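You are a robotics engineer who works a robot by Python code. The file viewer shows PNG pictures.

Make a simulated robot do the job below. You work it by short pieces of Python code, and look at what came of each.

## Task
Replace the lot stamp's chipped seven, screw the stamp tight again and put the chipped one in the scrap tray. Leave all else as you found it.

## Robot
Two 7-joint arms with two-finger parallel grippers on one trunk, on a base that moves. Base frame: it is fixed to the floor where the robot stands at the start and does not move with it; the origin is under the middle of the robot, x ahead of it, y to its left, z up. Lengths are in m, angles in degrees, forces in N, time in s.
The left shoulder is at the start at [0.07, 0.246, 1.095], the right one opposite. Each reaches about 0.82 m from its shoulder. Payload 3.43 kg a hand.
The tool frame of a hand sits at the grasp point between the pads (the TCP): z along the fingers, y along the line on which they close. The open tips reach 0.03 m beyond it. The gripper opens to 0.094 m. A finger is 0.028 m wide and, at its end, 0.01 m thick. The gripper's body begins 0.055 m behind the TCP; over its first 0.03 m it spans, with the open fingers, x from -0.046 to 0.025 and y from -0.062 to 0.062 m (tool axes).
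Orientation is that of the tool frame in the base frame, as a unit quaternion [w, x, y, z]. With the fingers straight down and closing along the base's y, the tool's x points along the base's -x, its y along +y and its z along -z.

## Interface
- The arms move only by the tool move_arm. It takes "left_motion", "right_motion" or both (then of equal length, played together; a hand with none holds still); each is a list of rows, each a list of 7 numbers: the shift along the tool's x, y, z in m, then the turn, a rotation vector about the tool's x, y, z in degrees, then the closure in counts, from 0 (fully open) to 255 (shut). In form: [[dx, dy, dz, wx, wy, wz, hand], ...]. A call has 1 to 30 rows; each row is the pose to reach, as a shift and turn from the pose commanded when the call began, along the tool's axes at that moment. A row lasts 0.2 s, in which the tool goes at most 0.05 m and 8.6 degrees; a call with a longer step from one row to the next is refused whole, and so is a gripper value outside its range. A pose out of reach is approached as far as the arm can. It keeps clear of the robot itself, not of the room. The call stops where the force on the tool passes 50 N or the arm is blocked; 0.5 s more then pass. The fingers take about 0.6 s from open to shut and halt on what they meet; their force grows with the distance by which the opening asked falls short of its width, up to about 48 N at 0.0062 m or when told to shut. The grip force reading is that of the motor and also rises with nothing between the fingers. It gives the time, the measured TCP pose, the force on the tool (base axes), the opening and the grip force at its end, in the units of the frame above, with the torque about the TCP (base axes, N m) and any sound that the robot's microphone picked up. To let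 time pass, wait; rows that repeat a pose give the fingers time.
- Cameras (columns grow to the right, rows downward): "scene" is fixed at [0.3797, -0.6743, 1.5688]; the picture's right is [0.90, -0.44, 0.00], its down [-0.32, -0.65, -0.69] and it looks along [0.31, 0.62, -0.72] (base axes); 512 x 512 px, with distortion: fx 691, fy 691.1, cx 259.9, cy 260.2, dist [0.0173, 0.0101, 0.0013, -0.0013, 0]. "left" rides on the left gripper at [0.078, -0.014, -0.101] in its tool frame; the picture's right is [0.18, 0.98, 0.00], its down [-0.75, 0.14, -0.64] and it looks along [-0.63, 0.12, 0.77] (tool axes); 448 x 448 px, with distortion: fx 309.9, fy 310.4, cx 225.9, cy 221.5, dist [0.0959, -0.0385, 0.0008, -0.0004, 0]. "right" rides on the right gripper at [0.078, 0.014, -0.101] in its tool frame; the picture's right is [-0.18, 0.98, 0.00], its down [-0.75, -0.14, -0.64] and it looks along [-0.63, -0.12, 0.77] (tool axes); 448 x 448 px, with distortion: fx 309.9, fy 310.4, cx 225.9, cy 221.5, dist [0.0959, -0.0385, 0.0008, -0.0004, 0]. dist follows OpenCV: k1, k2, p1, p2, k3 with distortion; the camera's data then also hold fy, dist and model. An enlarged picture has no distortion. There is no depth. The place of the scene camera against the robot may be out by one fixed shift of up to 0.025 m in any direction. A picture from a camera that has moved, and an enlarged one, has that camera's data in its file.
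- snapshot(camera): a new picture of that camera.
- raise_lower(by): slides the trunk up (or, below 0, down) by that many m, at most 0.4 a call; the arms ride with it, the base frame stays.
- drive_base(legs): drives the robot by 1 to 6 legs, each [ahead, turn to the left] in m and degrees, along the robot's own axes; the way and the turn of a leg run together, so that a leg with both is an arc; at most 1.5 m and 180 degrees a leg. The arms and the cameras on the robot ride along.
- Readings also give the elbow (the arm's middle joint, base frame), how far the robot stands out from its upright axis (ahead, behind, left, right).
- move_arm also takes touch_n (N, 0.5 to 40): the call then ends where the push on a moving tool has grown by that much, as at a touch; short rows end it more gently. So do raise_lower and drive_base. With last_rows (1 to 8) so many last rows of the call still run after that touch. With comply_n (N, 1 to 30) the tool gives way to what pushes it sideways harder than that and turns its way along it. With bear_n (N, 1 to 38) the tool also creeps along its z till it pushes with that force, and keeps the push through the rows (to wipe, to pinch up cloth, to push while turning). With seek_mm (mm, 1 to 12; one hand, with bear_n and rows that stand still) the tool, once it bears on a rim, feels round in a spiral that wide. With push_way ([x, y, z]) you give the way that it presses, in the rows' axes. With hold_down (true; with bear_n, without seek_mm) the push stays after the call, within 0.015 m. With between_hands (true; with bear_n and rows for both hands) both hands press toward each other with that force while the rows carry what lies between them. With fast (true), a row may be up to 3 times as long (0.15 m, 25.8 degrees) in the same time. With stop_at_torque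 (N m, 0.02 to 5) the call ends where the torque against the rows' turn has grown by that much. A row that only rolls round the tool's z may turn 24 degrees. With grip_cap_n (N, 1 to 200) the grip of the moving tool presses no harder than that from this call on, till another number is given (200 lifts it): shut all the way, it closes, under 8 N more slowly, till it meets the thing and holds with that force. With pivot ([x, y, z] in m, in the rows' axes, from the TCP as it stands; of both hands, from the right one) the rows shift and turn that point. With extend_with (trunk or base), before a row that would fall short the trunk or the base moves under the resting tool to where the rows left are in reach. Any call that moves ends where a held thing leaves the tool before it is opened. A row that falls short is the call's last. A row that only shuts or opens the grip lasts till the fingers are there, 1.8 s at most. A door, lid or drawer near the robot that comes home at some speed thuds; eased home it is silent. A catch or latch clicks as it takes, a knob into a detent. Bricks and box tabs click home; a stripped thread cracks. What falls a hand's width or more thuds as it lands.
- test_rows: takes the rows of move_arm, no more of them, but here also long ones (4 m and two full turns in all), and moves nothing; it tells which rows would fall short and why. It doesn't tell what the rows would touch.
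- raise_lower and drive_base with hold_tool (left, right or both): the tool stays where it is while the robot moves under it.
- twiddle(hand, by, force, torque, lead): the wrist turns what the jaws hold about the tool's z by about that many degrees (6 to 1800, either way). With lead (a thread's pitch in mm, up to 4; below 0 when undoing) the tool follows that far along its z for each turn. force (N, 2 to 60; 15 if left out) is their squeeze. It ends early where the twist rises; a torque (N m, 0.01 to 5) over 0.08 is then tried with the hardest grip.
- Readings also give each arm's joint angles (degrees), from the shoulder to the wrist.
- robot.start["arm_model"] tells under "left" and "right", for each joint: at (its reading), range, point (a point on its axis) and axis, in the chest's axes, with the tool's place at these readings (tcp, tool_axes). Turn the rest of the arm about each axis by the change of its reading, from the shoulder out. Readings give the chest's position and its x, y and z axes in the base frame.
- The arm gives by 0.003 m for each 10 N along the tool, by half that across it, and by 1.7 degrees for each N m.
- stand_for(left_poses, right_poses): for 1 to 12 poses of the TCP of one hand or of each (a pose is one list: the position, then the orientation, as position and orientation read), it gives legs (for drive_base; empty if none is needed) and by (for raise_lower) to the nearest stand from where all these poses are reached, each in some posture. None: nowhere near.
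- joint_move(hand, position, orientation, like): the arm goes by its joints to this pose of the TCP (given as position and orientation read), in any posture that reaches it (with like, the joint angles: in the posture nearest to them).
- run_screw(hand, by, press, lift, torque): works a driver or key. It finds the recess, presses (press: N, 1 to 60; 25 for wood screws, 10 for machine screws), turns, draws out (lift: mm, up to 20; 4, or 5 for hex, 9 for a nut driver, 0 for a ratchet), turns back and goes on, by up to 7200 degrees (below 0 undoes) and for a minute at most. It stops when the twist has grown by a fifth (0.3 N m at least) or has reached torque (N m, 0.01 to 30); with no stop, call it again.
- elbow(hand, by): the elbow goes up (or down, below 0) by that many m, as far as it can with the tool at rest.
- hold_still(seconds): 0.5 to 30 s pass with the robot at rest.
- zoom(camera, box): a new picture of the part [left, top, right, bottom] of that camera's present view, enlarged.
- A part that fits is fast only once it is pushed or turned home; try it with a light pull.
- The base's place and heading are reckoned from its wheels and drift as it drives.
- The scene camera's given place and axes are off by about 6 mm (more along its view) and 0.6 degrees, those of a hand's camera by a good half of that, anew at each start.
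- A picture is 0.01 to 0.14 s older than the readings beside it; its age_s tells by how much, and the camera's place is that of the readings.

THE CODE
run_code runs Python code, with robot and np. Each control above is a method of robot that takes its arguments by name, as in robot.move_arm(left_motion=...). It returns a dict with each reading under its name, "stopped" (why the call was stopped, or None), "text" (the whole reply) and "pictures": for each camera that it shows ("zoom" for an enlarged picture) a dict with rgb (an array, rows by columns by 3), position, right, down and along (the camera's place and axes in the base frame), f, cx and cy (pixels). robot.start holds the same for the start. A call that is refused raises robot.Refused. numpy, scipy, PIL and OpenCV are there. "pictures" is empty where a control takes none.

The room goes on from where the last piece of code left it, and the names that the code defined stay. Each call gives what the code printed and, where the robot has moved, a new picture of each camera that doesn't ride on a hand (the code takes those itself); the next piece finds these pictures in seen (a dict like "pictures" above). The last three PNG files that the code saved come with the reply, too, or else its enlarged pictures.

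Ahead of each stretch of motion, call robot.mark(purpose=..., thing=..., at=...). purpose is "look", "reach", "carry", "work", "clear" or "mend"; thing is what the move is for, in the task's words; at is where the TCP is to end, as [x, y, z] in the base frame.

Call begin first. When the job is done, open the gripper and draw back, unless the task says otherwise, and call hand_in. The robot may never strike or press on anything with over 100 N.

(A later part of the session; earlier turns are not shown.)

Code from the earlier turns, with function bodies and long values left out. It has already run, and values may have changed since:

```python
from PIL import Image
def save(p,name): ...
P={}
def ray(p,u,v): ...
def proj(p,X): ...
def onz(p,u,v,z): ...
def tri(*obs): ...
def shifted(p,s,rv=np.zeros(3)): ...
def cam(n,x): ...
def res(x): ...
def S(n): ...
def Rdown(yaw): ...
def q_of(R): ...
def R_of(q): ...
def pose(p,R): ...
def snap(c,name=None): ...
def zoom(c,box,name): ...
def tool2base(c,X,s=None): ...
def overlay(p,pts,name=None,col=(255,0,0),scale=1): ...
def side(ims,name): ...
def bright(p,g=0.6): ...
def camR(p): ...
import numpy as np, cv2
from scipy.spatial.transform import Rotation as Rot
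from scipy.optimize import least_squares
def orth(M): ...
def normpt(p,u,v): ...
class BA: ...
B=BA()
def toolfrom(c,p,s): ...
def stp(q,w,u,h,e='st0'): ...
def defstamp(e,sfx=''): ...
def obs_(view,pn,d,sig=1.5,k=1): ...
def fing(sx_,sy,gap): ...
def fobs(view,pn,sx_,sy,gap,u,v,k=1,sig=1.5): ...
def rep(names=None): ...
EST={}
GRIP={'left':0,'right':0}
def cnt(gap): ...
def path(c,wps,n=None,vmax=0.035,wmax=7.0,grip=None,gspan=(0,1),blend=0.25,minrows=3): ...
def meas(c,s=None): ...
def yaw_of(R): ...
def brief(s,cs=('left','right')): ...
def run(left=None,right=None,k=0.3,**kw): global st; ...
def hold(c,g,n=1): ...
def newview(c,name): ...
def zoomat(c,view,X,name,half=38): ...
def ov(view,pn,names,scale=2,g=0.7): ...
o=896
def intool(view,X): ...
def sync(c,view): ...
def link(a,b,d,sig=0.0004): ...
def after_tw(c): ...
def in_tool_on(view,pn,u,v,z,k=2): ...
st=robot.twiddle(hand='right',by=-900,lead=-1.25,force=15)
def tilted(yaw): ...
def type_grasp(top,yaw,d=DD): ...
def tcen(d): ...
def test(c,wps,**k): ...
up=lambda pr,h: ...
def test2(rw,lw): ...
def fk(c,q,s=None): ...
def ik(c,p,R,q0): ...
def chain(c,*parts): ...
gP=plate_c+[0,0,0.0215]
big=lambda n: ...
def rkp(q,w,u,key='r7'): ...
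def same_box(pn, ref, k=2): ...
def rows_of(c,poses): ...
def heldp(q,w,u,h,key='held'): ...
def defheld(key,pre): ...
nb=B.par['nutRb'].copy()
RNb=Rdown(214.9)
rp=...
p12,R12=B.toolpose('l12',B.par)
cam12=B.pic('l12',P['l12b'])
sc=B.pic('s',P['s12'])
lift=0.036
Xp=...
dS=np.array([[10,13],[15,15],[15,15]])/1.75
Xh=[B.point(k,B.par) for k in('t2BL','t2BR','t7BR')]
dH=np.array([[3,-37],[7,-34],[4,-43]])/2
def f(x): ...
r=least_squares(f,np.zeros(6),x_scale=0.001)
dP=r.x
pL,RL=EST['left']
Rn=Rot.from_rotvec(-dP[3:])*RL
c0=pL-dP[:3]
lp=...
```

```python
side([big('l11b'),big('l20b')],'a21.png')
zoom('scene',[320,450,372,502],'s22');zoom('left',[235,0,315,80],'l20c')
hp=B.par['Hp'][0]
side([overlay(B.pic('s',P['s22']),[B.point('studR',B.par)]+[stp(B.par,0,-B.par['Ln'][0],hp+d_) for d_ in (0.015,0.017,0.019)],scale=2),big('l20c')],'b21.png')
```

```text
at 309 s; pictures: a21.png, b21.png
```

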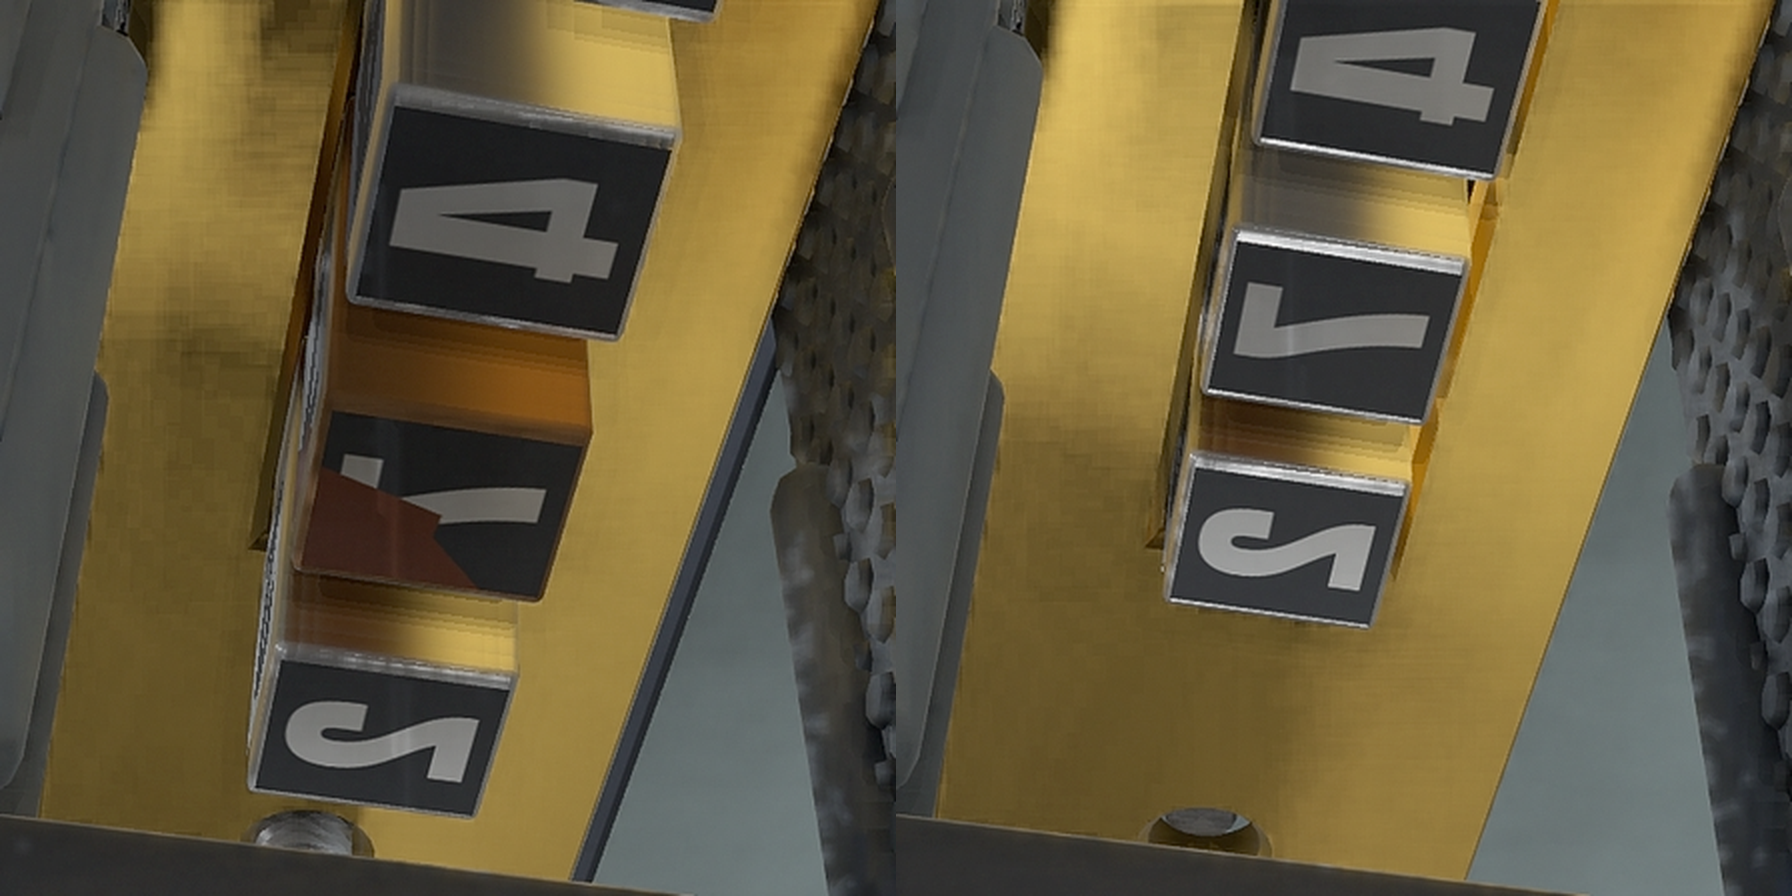

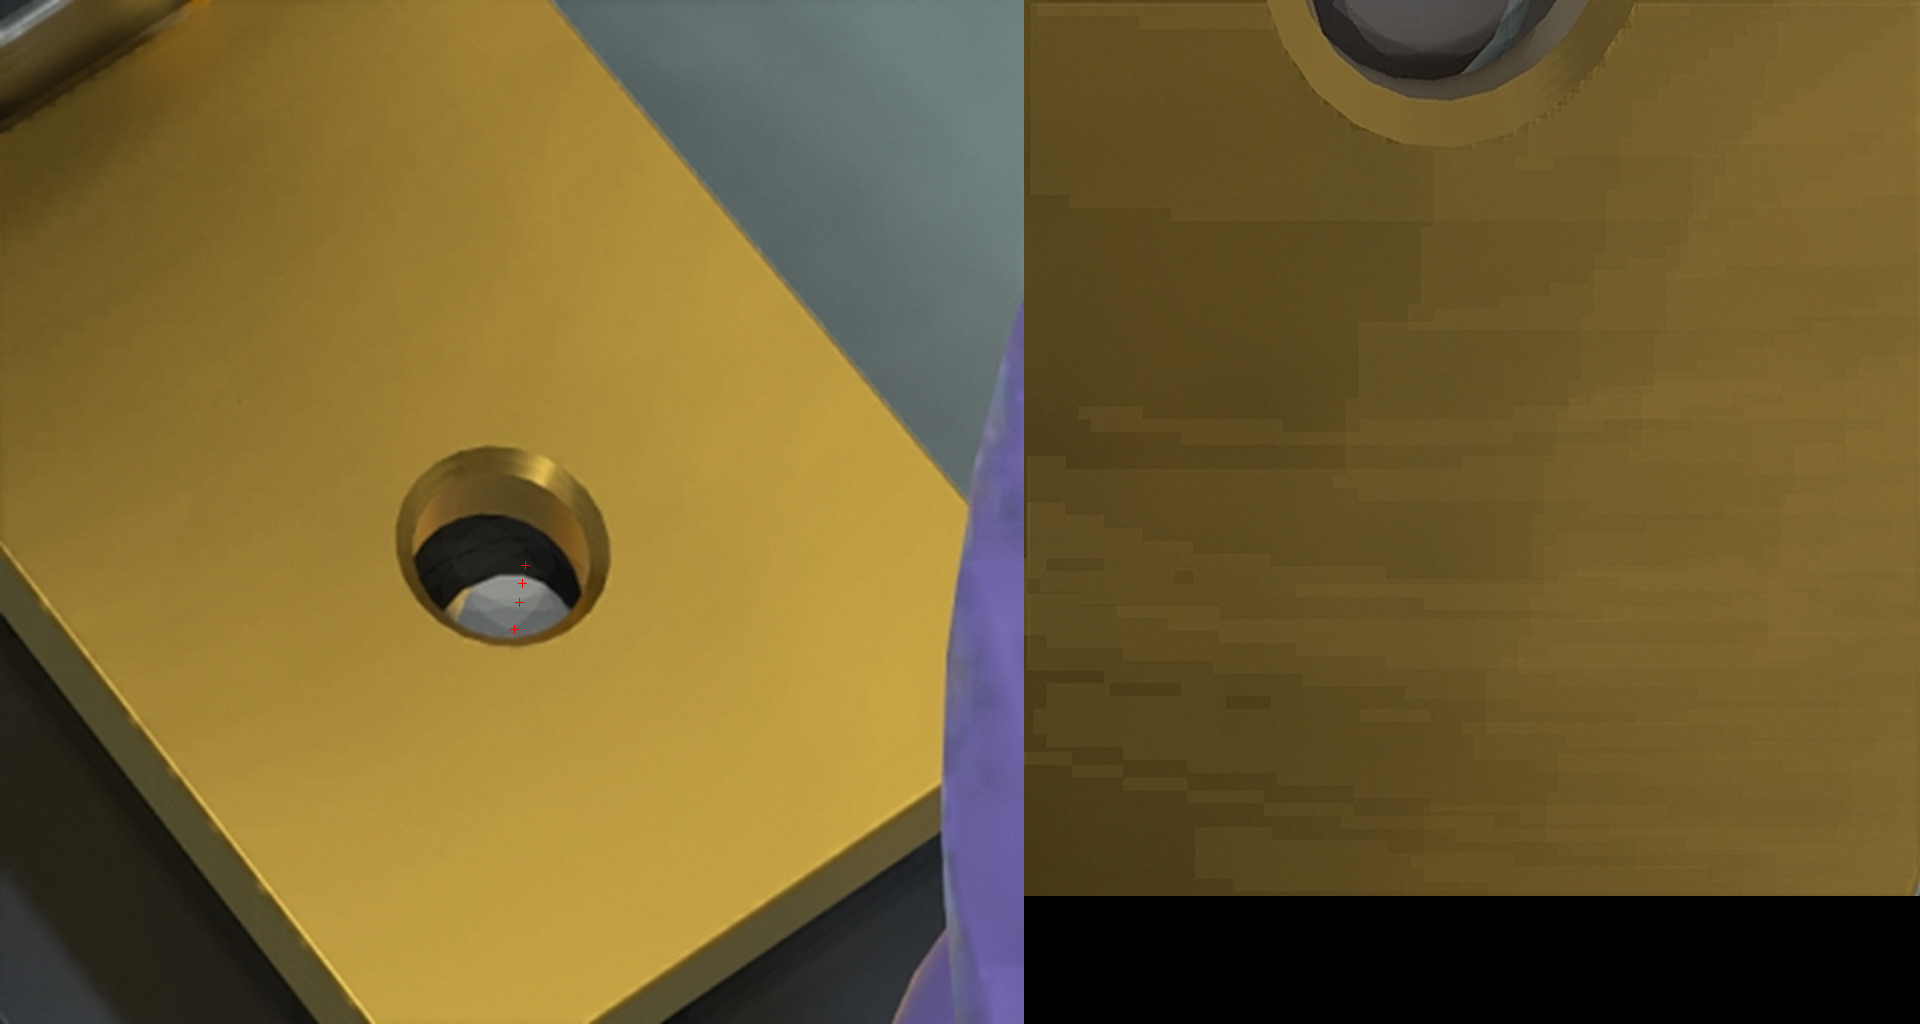

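```python
obs_('l11','l11b',dict(t4FL=(394,90),t4BL=(682,132),t4FR=(347,300),t4BR=(620,341),t2FL=(277,648),t2BL=(518,678),t2FR=(248,790),t2BR=(476,819)),k=2)
obs_('l20','l20b',dict(t4FR=(1254-o,141),t4BR=(1501-o,180),t2FL=(1190-o,456),t2BL=(1411-o,484),t2FR=(1164-o,600),t2BR=(1374-o,629)),k=2)
def carried(q,X,v0,v1):
    p0,R0=B.toolpose(v0,q);p1,R1=B.toolpose(v1,q);return p1+R1@R0.T@(X-p0)
B.pts['holeR20']=lambda q:carried(q,stp(q,0,-q['Ln'][0],q['Hp'][0]),'l11','l20')
B.pts['pFL20']=lambda q:carried(q,B.pts['pFL'](q),'l11','l20')
B.pts['pFR20']=lambda q:carried(q,B.pts['pFR'](q),'l11','l20')
obs_('s','s22',dict(holeR20=(503,547)),k=2,sig=2);obs_('s','s21',dict(pFL20=(96,149),pFR20=(753,990)),k=2,sig=1)
B.solve()
p0,R0=B.toolpose('l11',B.par);p1,R1=B.toolpose('l20',B.par)
for s_ in (1,0,-1):
    X=stp(B.par,0,s_*B.par['Ln'][0],B.par['Hp'][0]);print(s_,(carried(B.par,X,'l11','l20')-X)*1000)
print(Rot.from_matrix(R1@R0.T).as_rotvec(degrees=True))
```

```text
rms 0.54 cost 88.0
  big l20 t4FR [ 1.  -2.9]
  big l20 t2BL [-0.8  2.9]
1 [-0.6392  1.576  18.0935]
0 [-0.5404  1.5879 18.2724]
-1 [-0.4415  1.5999 18.4513]
[-0.1705  0.2271  0.079 ]
at 309 s; pictures: none, as the robot has not moved
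```

```python
pL,RL=EST['left'];c0=pL+[0.0005,-0.0015,0];z0=pL[2]
lp=[(c0,RL,255)]+[(c0-[0,0,d_],RL,255) for d_ in (0.001,0.003,0.006,0.009,0.012,0.015,0.017,0.018,0.019,0.020,0.021)]
run(left=lp,touch_n=7,k=0)
print('down',z0-st['left_position'][2])
newview('left','l21');zoom('left',[200,0,320,120],'l21a');zoom('left',[165,170,285,290],'l21b');zoom('scene',[225,352,385,512],'s23')
side([Image.fromarray(bright(P[n])['rgb']) for n in('l11a','l21a','l11b','l21b')],'a22.png');side([ov('s','s23',['pFL','pFR','pBR','pBL','studL','studR'])],'b22.png')
```

```text
left meas-plan [0.8 0.1 4. ] mm [-0.0668 -0.2475 -0.1614]
t 312.3 stopped stopped in row 12 (left hand): the force on the tool changed by as much as was asked; the commanded pose now lies on the row's line, as far along as the tool got
left [ 0.6132 -0.3401  0.9179] yaw -83.2 z [-0.0042 -0.0017 -1.    ] F [-1.1, -0.9, -2.9] None T [-0.08, -0.02, -0.02] gap 0.0437 28.7 j [104.6, -0.9, 77.0, 74.4, 78.2, 98.0, 140.1]
  | left joints allow a turn about the tool's z of: [310.0, -30.0]
  | stopped in row 12 (left hand): the force on the tool changed by as much as was asked; the commanded pose now lies on the row's line, as far along as the tool got
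down 0.016999999999999904
at 312 s; pictures: scene, a22.png, b22.png
```

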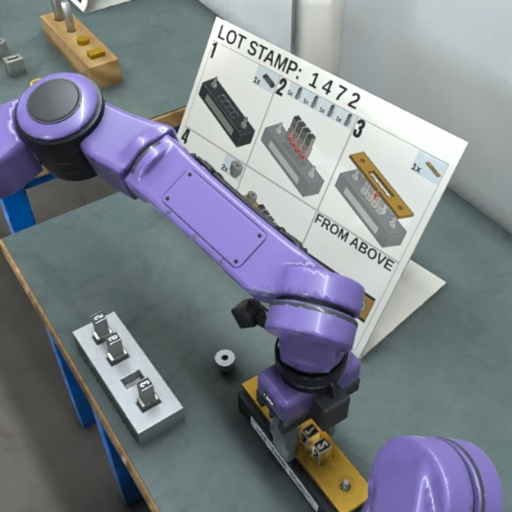

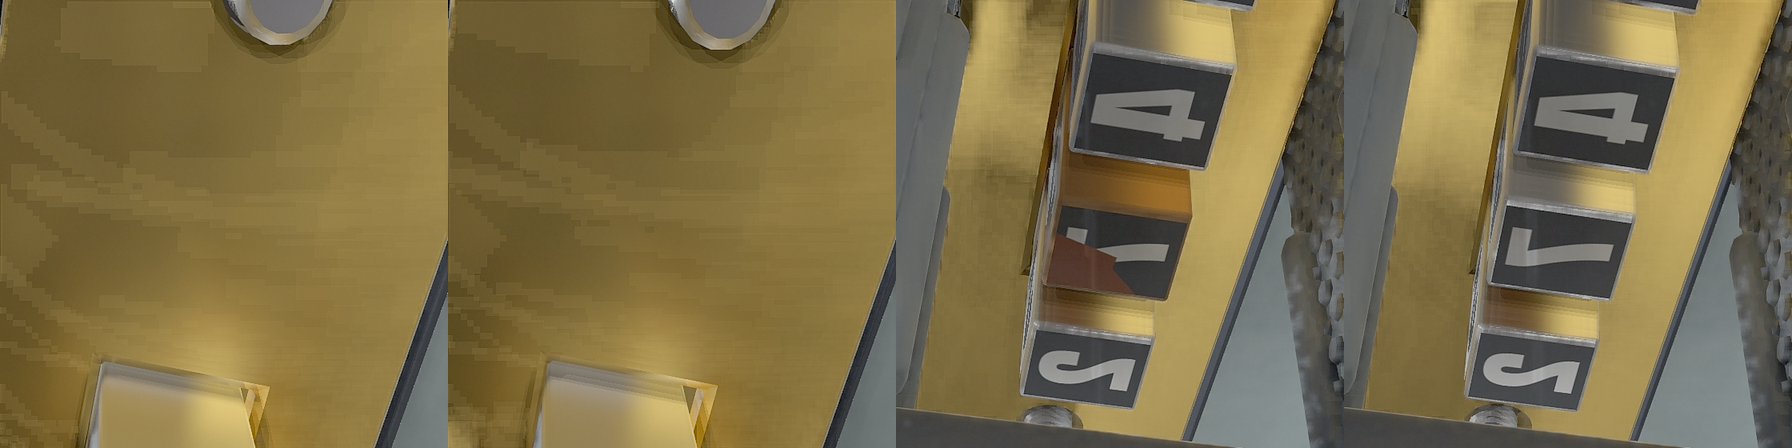

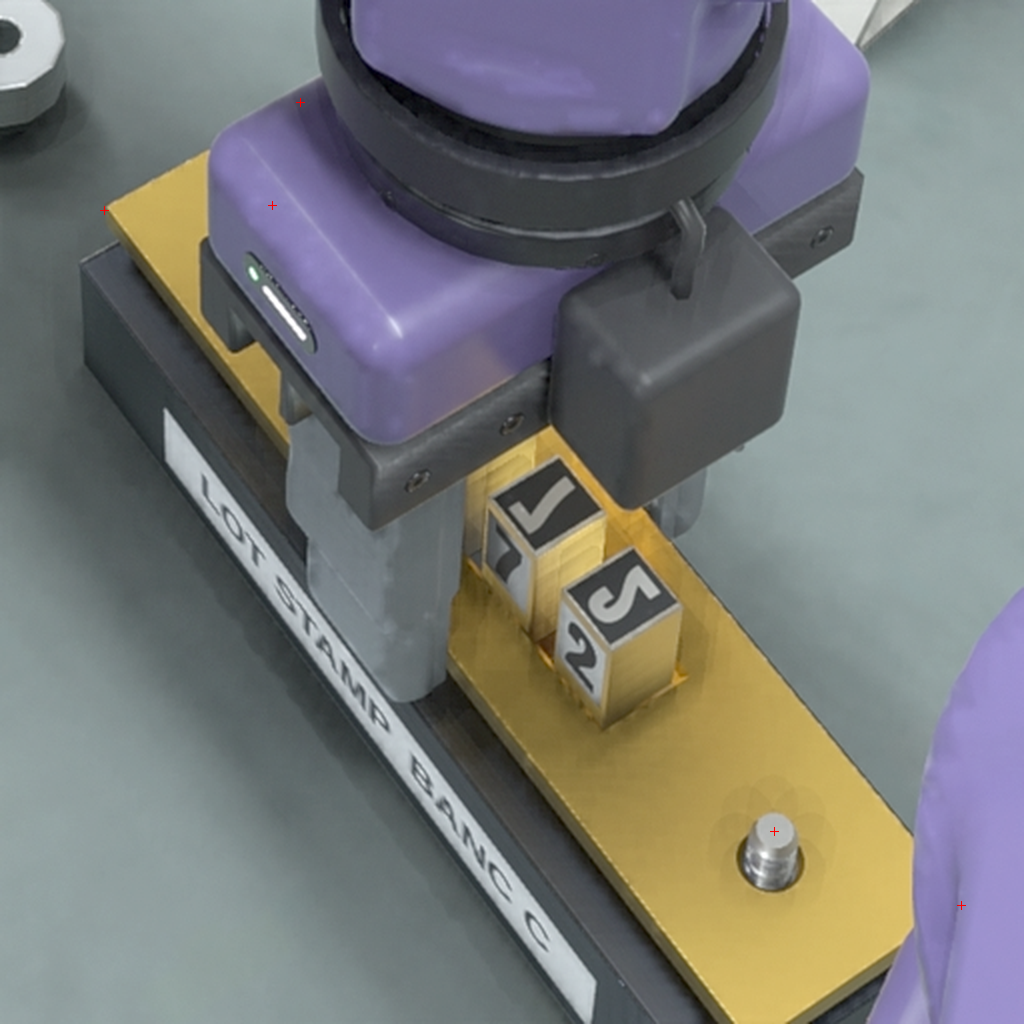

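```python
sync('right','r19');nb=B.par['nutRb'].copy();print(intool('r19',nb))
nlb=B.par['nutLb'].copy();RLb=Rdown(277.0)
robot.mark(purpose='reach',thing='the two thumb nuts on the bench',at=list(nb+[0,0,0.02]))
pL,RL=EST['left']
lp=[(pL,RL,cnt(0.049)),(pL,RL,cnt(0.058))];GRIP['left']=cnt(0.058)
lp+=chain('left',([(pL+[0,0,0.045],RL),(np.array([0.59,-0.22,0.966]),RLb),(nlb+[0,0,0.07],RLb),(nlb+[0,0,0.042],RLb)],dict(n=12,grip=cnt(0.038),gspan=(0.5,0.9))))
g=nb+[0,0,0.02]
rp=path('right',[(g+[0,0,0.014],RNb),(g,RNb)],n=4)+[(g,RNb,255)]*3
run(left=lp,right=rp,grip_cap_n=20)
newview('right','r20');zoomat('right','r20',nb,'r20a',half=60)
newview('left','l22');zoomat('left','l22',nlb+[0,0,0.005],'l22a',half=60)
side([overlay(bright(B.pic('r20',P['r20a'])),[nb],scale=2),overlay(bright(B.pic('l22',P['l22a'])),[nlb],scale=2)],'a23.png')
```

```text
[ 0.0008 -0.0003  0.0421]
left meas-plan [1.4073 1.5696 0.6406] mm [ 0.3531 -0.4654 -0.191 ]
right meas-plan [-0.0688  0.2879 -0.053 ] mm [0.3279 0.1031 0.0131]
t 315.6 stopped None
left [ 0.5862 -0.1857  0.9132] yaw -83.2 z [ 0.0081  0.0061 -0.9999] F [0.6, -0.3, 0.0] None T [-0.01, -0.03, -0.01] gap 0.0378 0.1 j [108.6, 29.7, 74.1, 106.3, 74.5, 95.6, 142.0]
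right [ 0.6056 -0.5214  0.8905] yaw -145.1 z [-0.0018  0.0057 -1.    ] F [0.4, -0.6, 0.6] None T [0.0, -0.01, -0.03] gap 0.0235 18.5 j [100.2, 64.5, 78.1, 110.4, -54.0, -103.6, -138.2]
  | left joints allow a turn about the tool's z of: [310.0, -30.0]
  | right joints allow a turn about the tool's z of: [360.0, -40.0]
at 316 s; pictures: scene, a23.png
```

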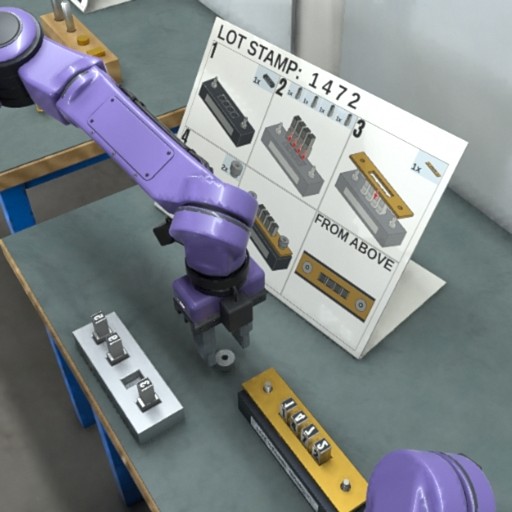

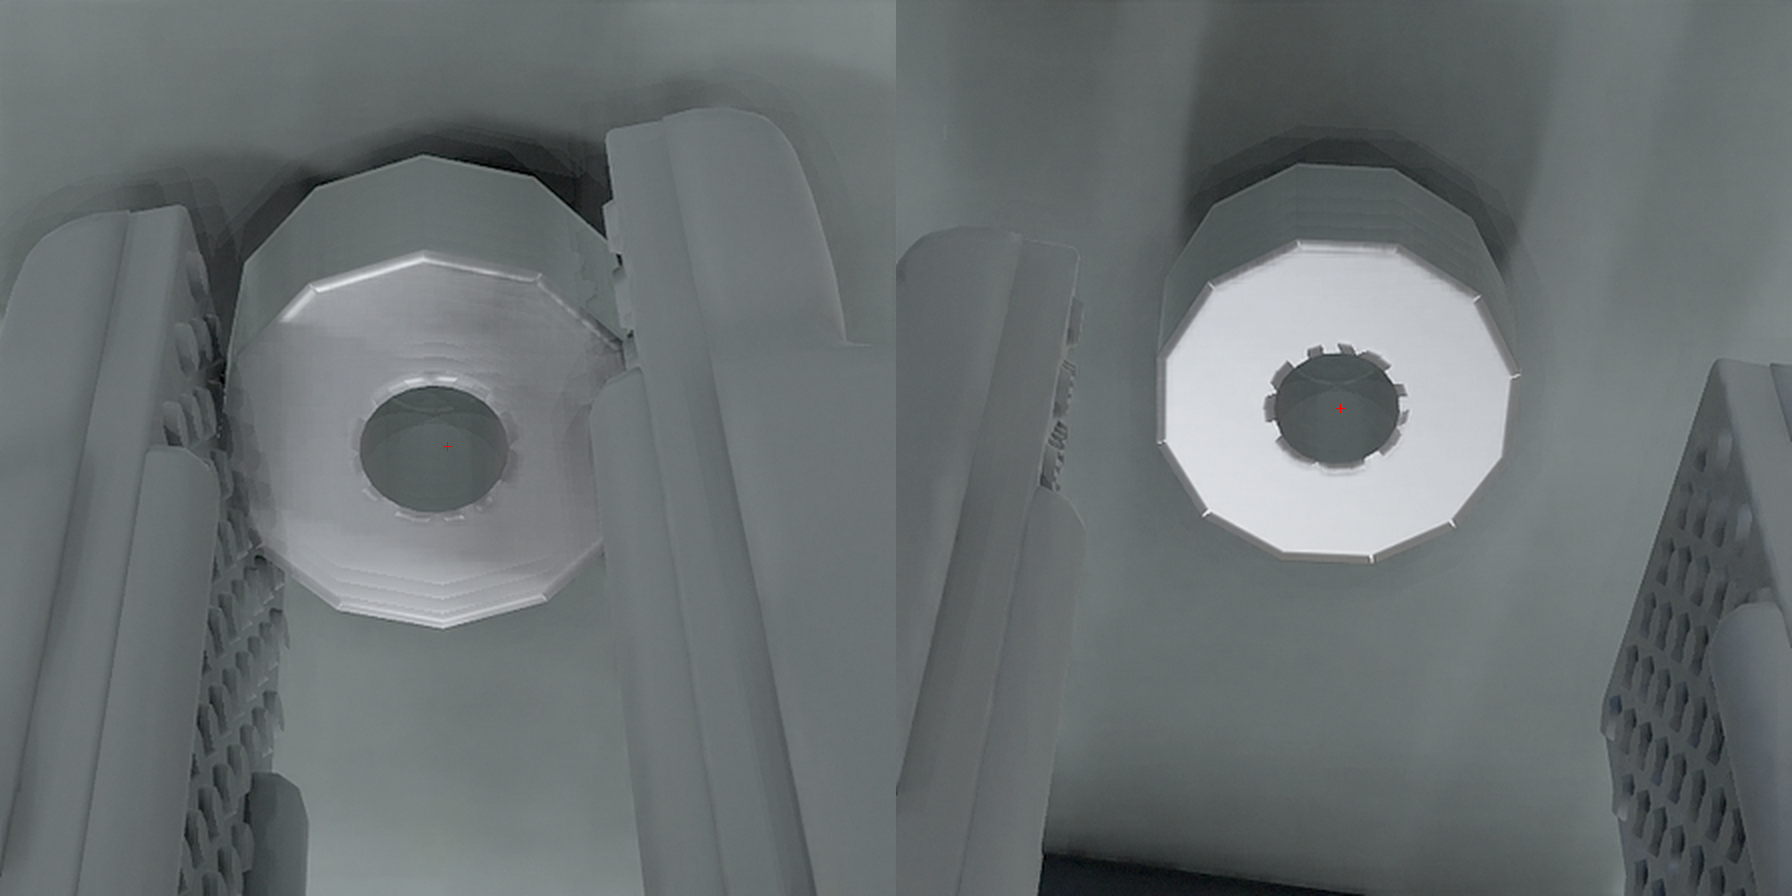

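```python
print('R nut in tool',[in_tool_on('r20','r20a',434,449,z) for z in (0.019,0.020,0.021)])
obs_('l22','l22a',dict(nutLb=(1337-o,408)),k=2);B.solve();sync('left','l22');nlb=B.par['nutLb'].copy();print(intool('l22',nlb))
sR=B.point('studR',B.par);RS=Rdown(245)
robot.mark(purpose='carry',thing='right thumb nut onto its stud',at=list(sR+[0,0,0.034]))
pR,RR=EST['right']
rp=path('right',[(pR+[0,0,0.03],RR),(np.array([0.61,-0.48,0.958]),Rdown(228)),(sR+[0,-0.004,0.054],RS),(sR+[0,0,0.044],RS)],n=11)
g=nlb+[0,0,0.02]
lp=path('left',[(g+[0,0,0.014],RLb),(g,RLb)],n=4)+[(g,RLb,255)]*3
run(left=lp,right=rp,grip_cap_n=20)
newview('right','r21');save(P['r21'],'r21.png');zoomat('right','r21',tool2base('right',[0,0,0.028]),'r21a',half=60)
newview('left','l23');zoomat('left','l23',nlb,'l23a',half=60)
NM2=[k for k in B.pts if k[0] in 'tbp' and not k.endswith('20')]+['studR','studL']
side([ov('r21','r21a',NM2),overlay(bright(B.pic('l23',P['l23a'])),[nlb],scale=2)],'a24.png')
```

```text
R nut in tool [array([0.001 , 0.0001, 0.019 ]), array([ 0.0004, -0.    ,  0.02  ]), array([-0.0003, -0.0001,  0.021 ])]
rms 0.54 cost 88.0
  big l20 t4FR [ 1.  -2.9]
  big l20 t2BL [-0.8  2.9]
[-0.0012 -0.0012  0.0426]
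left meas-plan [-0.7513  1.2744 -2.0573] mm [0.0759 0.0858 0.1325]
right meas-plan [1.2786 0.2444 0.059 ] mm [ 0.0881 -0.3516 -0.1631]
t 318.2 stopped None
left [ 0.584  -0.186   0.8885] yaw -82.9 z [-0.0015  0.0013 -1.    ] F [-0.2, -0.6, 0.5] None T [0.02, -0.01, 0.01] gap 0.0234 18.8 j [105.4, 29.4, 72.9, 106.5, 72.8, 92.6, 144.5]
right [ 0.6209 -0.4118  0.9523] yaw -115.2 z [ 0.0061  0.0015 -1.    ] F [0.2, 0.1, -1.1] None T [0.0, -0.01, 0.04] gap 0.0235 19.0 j [102.6, 46.3, 84.4, 104.7, -44.9, -111.0, -151.7]
  | left joints allow a turn about the tool's z of: [310.0, -30.0]
  | right joints allow a turn about the tool's z of: [360.0, -50.0]
at 318 s; pictures: scene, r21.png, a24.png
```

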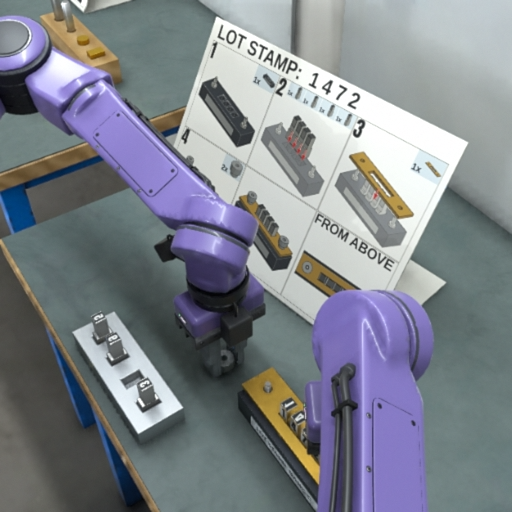

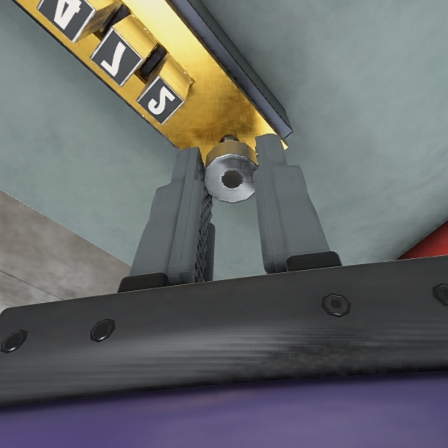

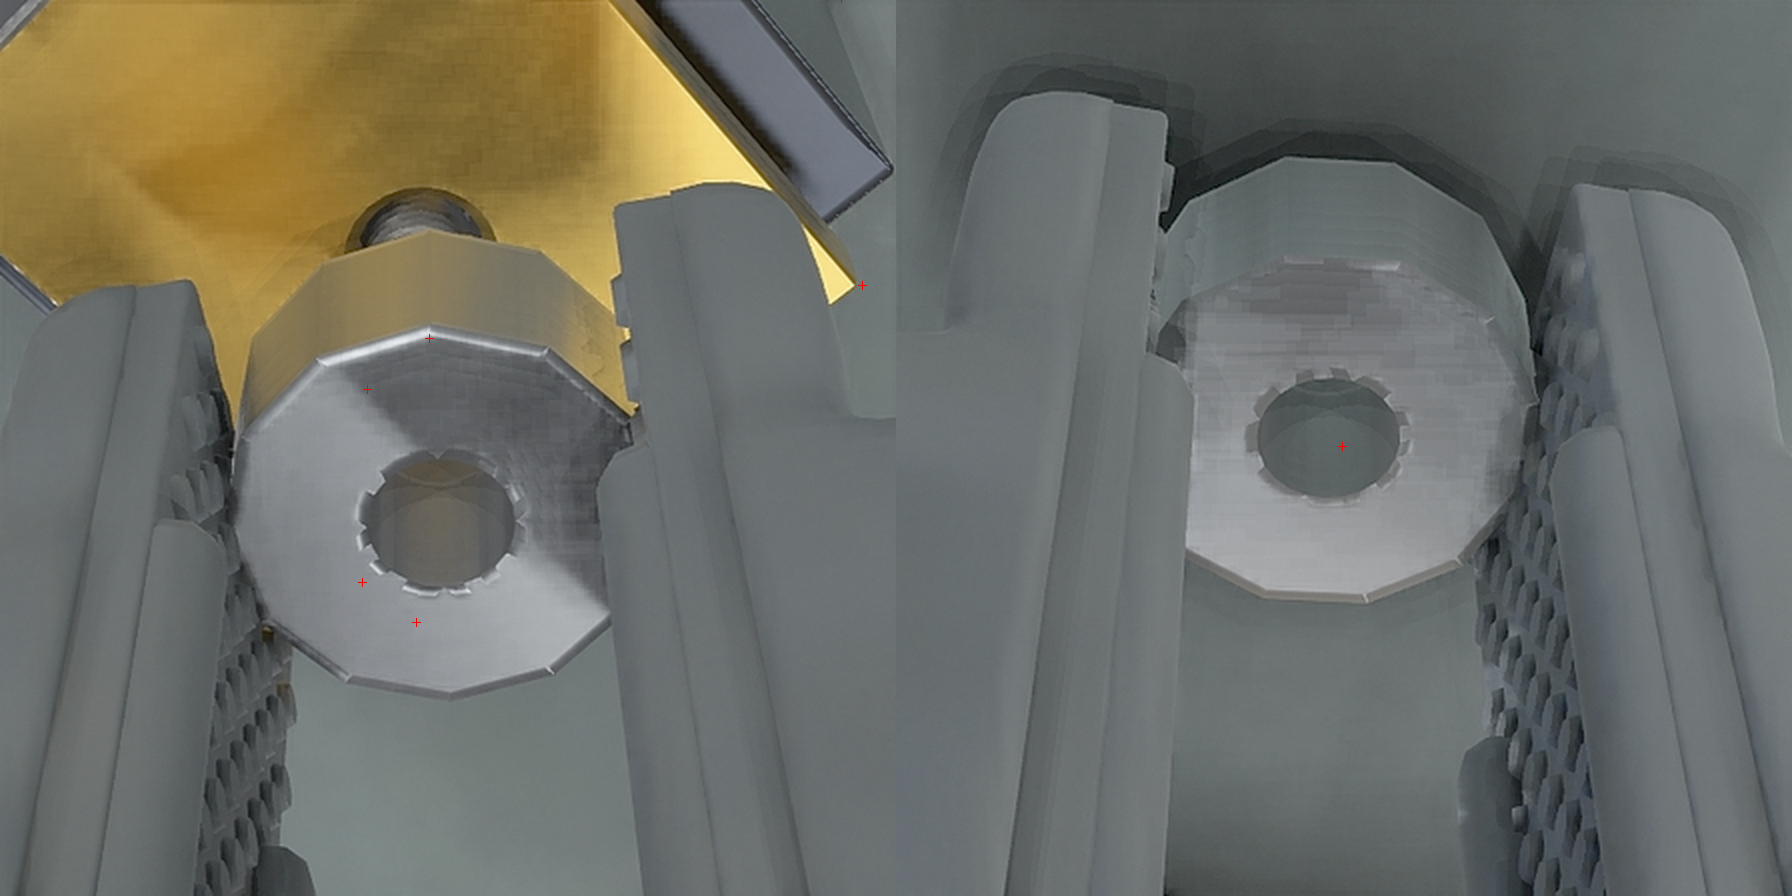

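```python
zoom('right',[30,0,200,170],'r21b');zoom('right',[215,70,305,160],'r21c')
side([ov('r21','r21b',NM2),ov('r21','r21c',NM2)],'a25.png')
```

```text
at 318 s; pictures: a25.png
```

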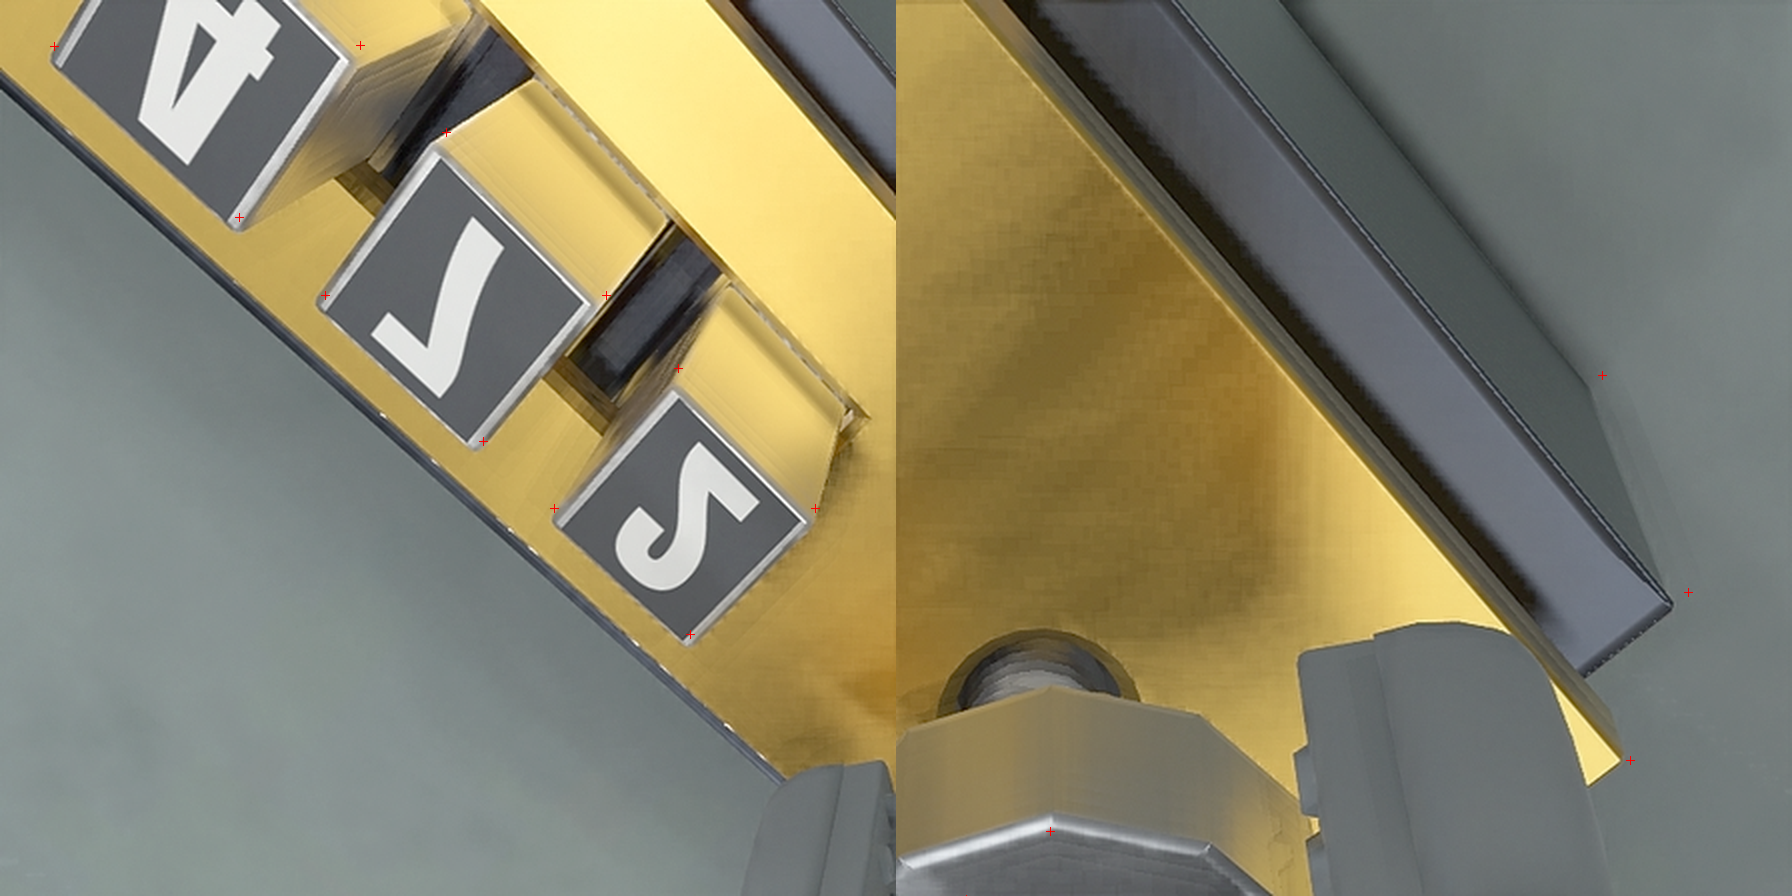

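```python
obs_('r21','r21c',dict(btBR=(1674-o,605),bbBR=(1589-o,387)),k=2)
obs_('r21','r21b',dict(t4FL=(50,63),t4BR=(355,62),t4FR=(235,233),t2BL=(677,383),t2BR=(815,521),t2FL=(551,522),t2FR=(689,646),t7BL=(438,143),t7BR=(598,304),t7FL=(315,304),t7FR=(474,451)),k=2,sig=3)
B.solve();sR=B.point('studR',B.par)
nt=in_tool_on('r21','r21a',440,522,0.020);print('stud in tool',intool('r21',sR),'nut',nt,'tool z',B.toolpose('r21',B.par)[1][:,2])
print('L nut in tool',[in_tool_on('l23','l23a',1329-o,438,z) for z in (0.019,0.020,0.021)])
```

```text
rms 0.54 cost 92.2
  big l20 t4FR [ 0.9 -2.9]
  big l20 t2BL [-0.8  2.9]
stud in tool [-0.0009 -0.0015  0.0443] nut [ 0.0005 -0.0001  0.02  ] tool z [ 0.0042 -0.0002 -1.    ]
L nut in tool [array([-0.0002, -0.0001,  0.019 ]), array([-0.0009,  0.    ,  0.02  ]), array([-0.0015,  0.0002,  0.021 ])]
at 318 s; pictures: none, as the robot has not moved
```

```python
sync('right','r21');pR,RR=EST['right']
s_t=intool('r21',sR);RS=Rdown(yaw_of(RR))
c0=np.r_[(sR-RS.apply([nt[0],nt[1],0]))[:2],pR[2]];print(c0-pR);z0=pR[2]
rp=[(c0-[0,0,d_],RS,255) for d_ in (0.001,0.003,0.005,0.007,0.009,0.010,0.011,0.012,0.013,0.014)]
run(right=rp,touch_n=4,k=0)
print('down',z0-st['right_position'][2])
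newview('right','r22');zoomat('right','r22',tool2base('right',[0,0,0.028]),'r22a',half=60)
side([ov('r22','r22a',NM2)],'a26.png')
```

```text
[-0.0016 -0.0006  0.    ]
right meas-plan [-1.2273  1.8994  9.1264] mm [ 0.2549  0.0262 -0.0485]
t 319.9 stopped stopped in row 6 (right hand): the force on the tool changed by as much as was asked; the commanded pose now lies on the row's line, as far along as the tool got
right [ 0.6182 -0.4106  0.9477] yaw -115.2 z [-0.0005  0.0044 -1.    ] F [-0.1, -0.5, 1.5] None T [-0.01, 0.01, 0.0] gap 0.0235 18.6 j [102.4, 46.8, 84.0, 105.3, -45.1, -110.4, -151.8]
  | right joints allow a turn about the tool's z of: [360.0, -50.0]
  | stopped in row 6 (right hand): the force on the tool changed by as much as was asked; the commanded pose now lies on the row's line, as far along as the tool got
down 0.0048736167304683775
at 320 s; pictures: scene, a26.png
```

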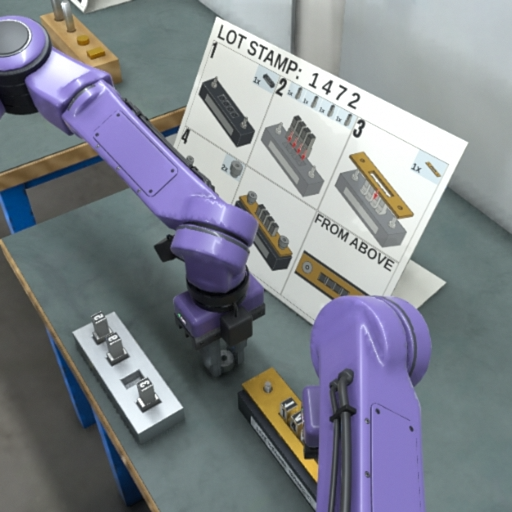

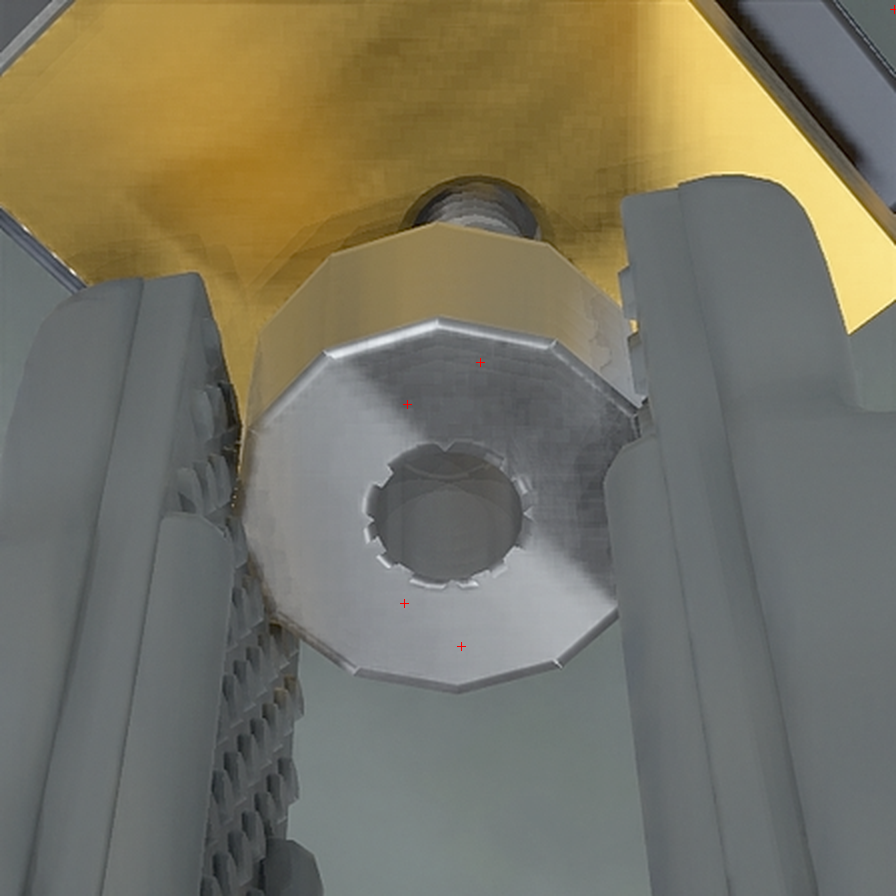

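```python
zoom('right',[20,0,190,170],'r22b');zoom('right',[215,70,305,160],'r22c')
side([ov('r22','r22b',NM2),ov('r22','r22c',NM2)],'a27.png')
```

```text
at 320 s; pictures: a27.png
```

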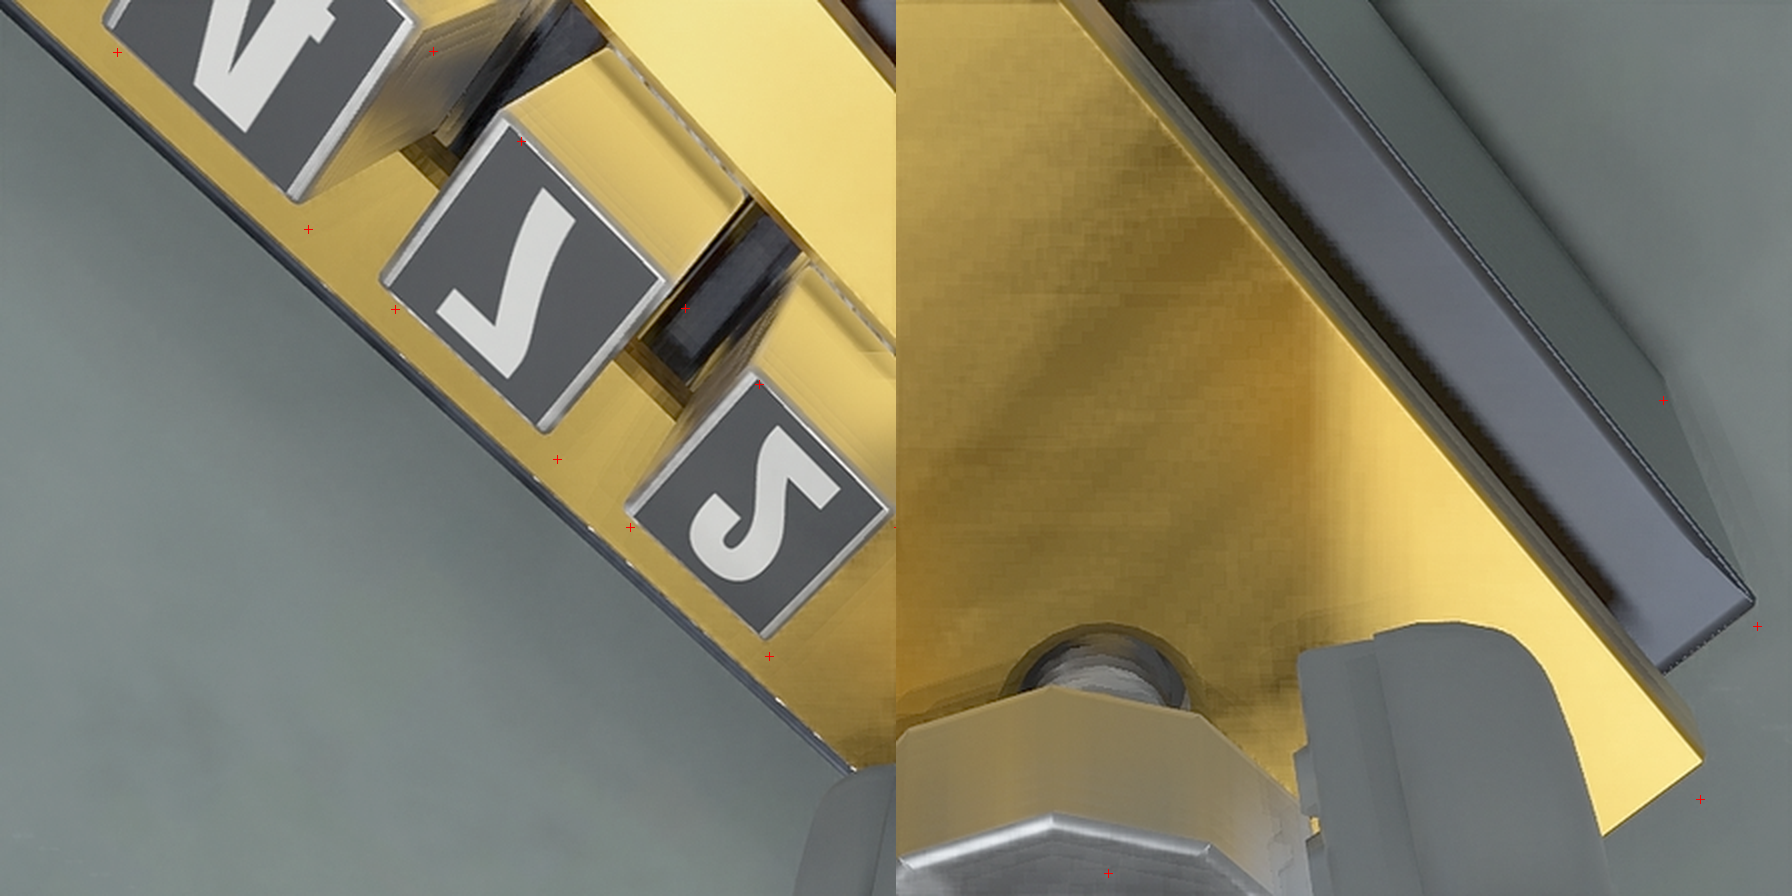

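```python
obs_('r22','r22c',dict(btBR=(1756-o,602),bbBR=(1666-o,378)),k=2)
obs_('r22','r22b',dict(t4FL=(101,23),t4BR=(417,20),t4FR=(296,205),t2BL=(755,366),t2FL=(624,511),t2FR=(765,641),t7BL=(505,110),t7BR=(672,281),t7FL=(379,281),t7FR=(545,436)),k=2,sig=3)
B.solve();sR=B.point('studR',B.par)
nt=in_tool_on('r22','r22a',448,515,0.020);print('stud in tool',intool('r22',sR),'nut',nt,'tool z',B.toolpose('r22',B.par)[1][:,2])
print(B.toolpose('r22',B.par)[0]-B.toolpose('r21',B.par)[0],B.toolpose('r22',B.par)[0],st['right_position'])
```

```text
rms 0.54 cost 98.2
  big l20 t4FR [ 0.9 -2.9]
  big l20 t2BL [-0.8  2.9]
stud in tool [0.0009 0.0021 0.0393] nut [ 0.0004 -0.0001  0.02  ] tool z [-0.0011  0.0036 -1.    ]
[-0.0038 -0.0003 -0.005 ] [ 0.6174 -0.4121  0.9476] [0.6182, -0.4106, 0.9477]
at 320 s; pictures: none, as the robot has not moved
```

```python
sync('right','r22');pR,RR=EST['right']
s_t=intool('r22',sR);d=RR.apply([s_t[0]-nt[0],s_t[1]-nt[1],0]);d[2]=0;print(d);z0=st['right_position'][2]
c0=pR+d
rp=[(pR+d*0.5+[0,0,0.001],RR,255),(c0+[0,0,0.001],RR,255)]+[(c0-[0,0,d_],RR,255) for d_ in (0.0,0.001,0.002,0.0035,0.005,0.006,0.007,0.008,0.009)]
run(right=rp,touch_n=4,k=0)
print('down',z0-st['right_position'][2])
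newview('right','r23');zoom('right',[215,70,305,160],'r23c');zoom('right',[20,0,190,170],'r23b')
side([ov('r23','r23b',NM2),ov('r23','r23c',NM2)],'a28.png')
```

```text
[ 0.0022 -0.0004  0.    ]
right meas-plan [-0.0194  0.5879  2.1821] mm [ 0.048  -0.0367  0.0008]
t 322.3 stopped None
right [ 0.6195 -0.4119  0.9408] yaw -115.2 z [-0.0005  0.0044 -1.    ] F [-1.1, -1.6, 2.1] None T [-0.03, 0.02, 0.0] gap 0.0235 18.6 j [101.6, 46.6, 83.7, 105.1, -46.2, -109.5, -152.4]
  | right joints allow a turn about the tool's z of: [360.0, -50.0]
down 0.006900000000000017
at 322 s; pictures: scene, a28.png
```

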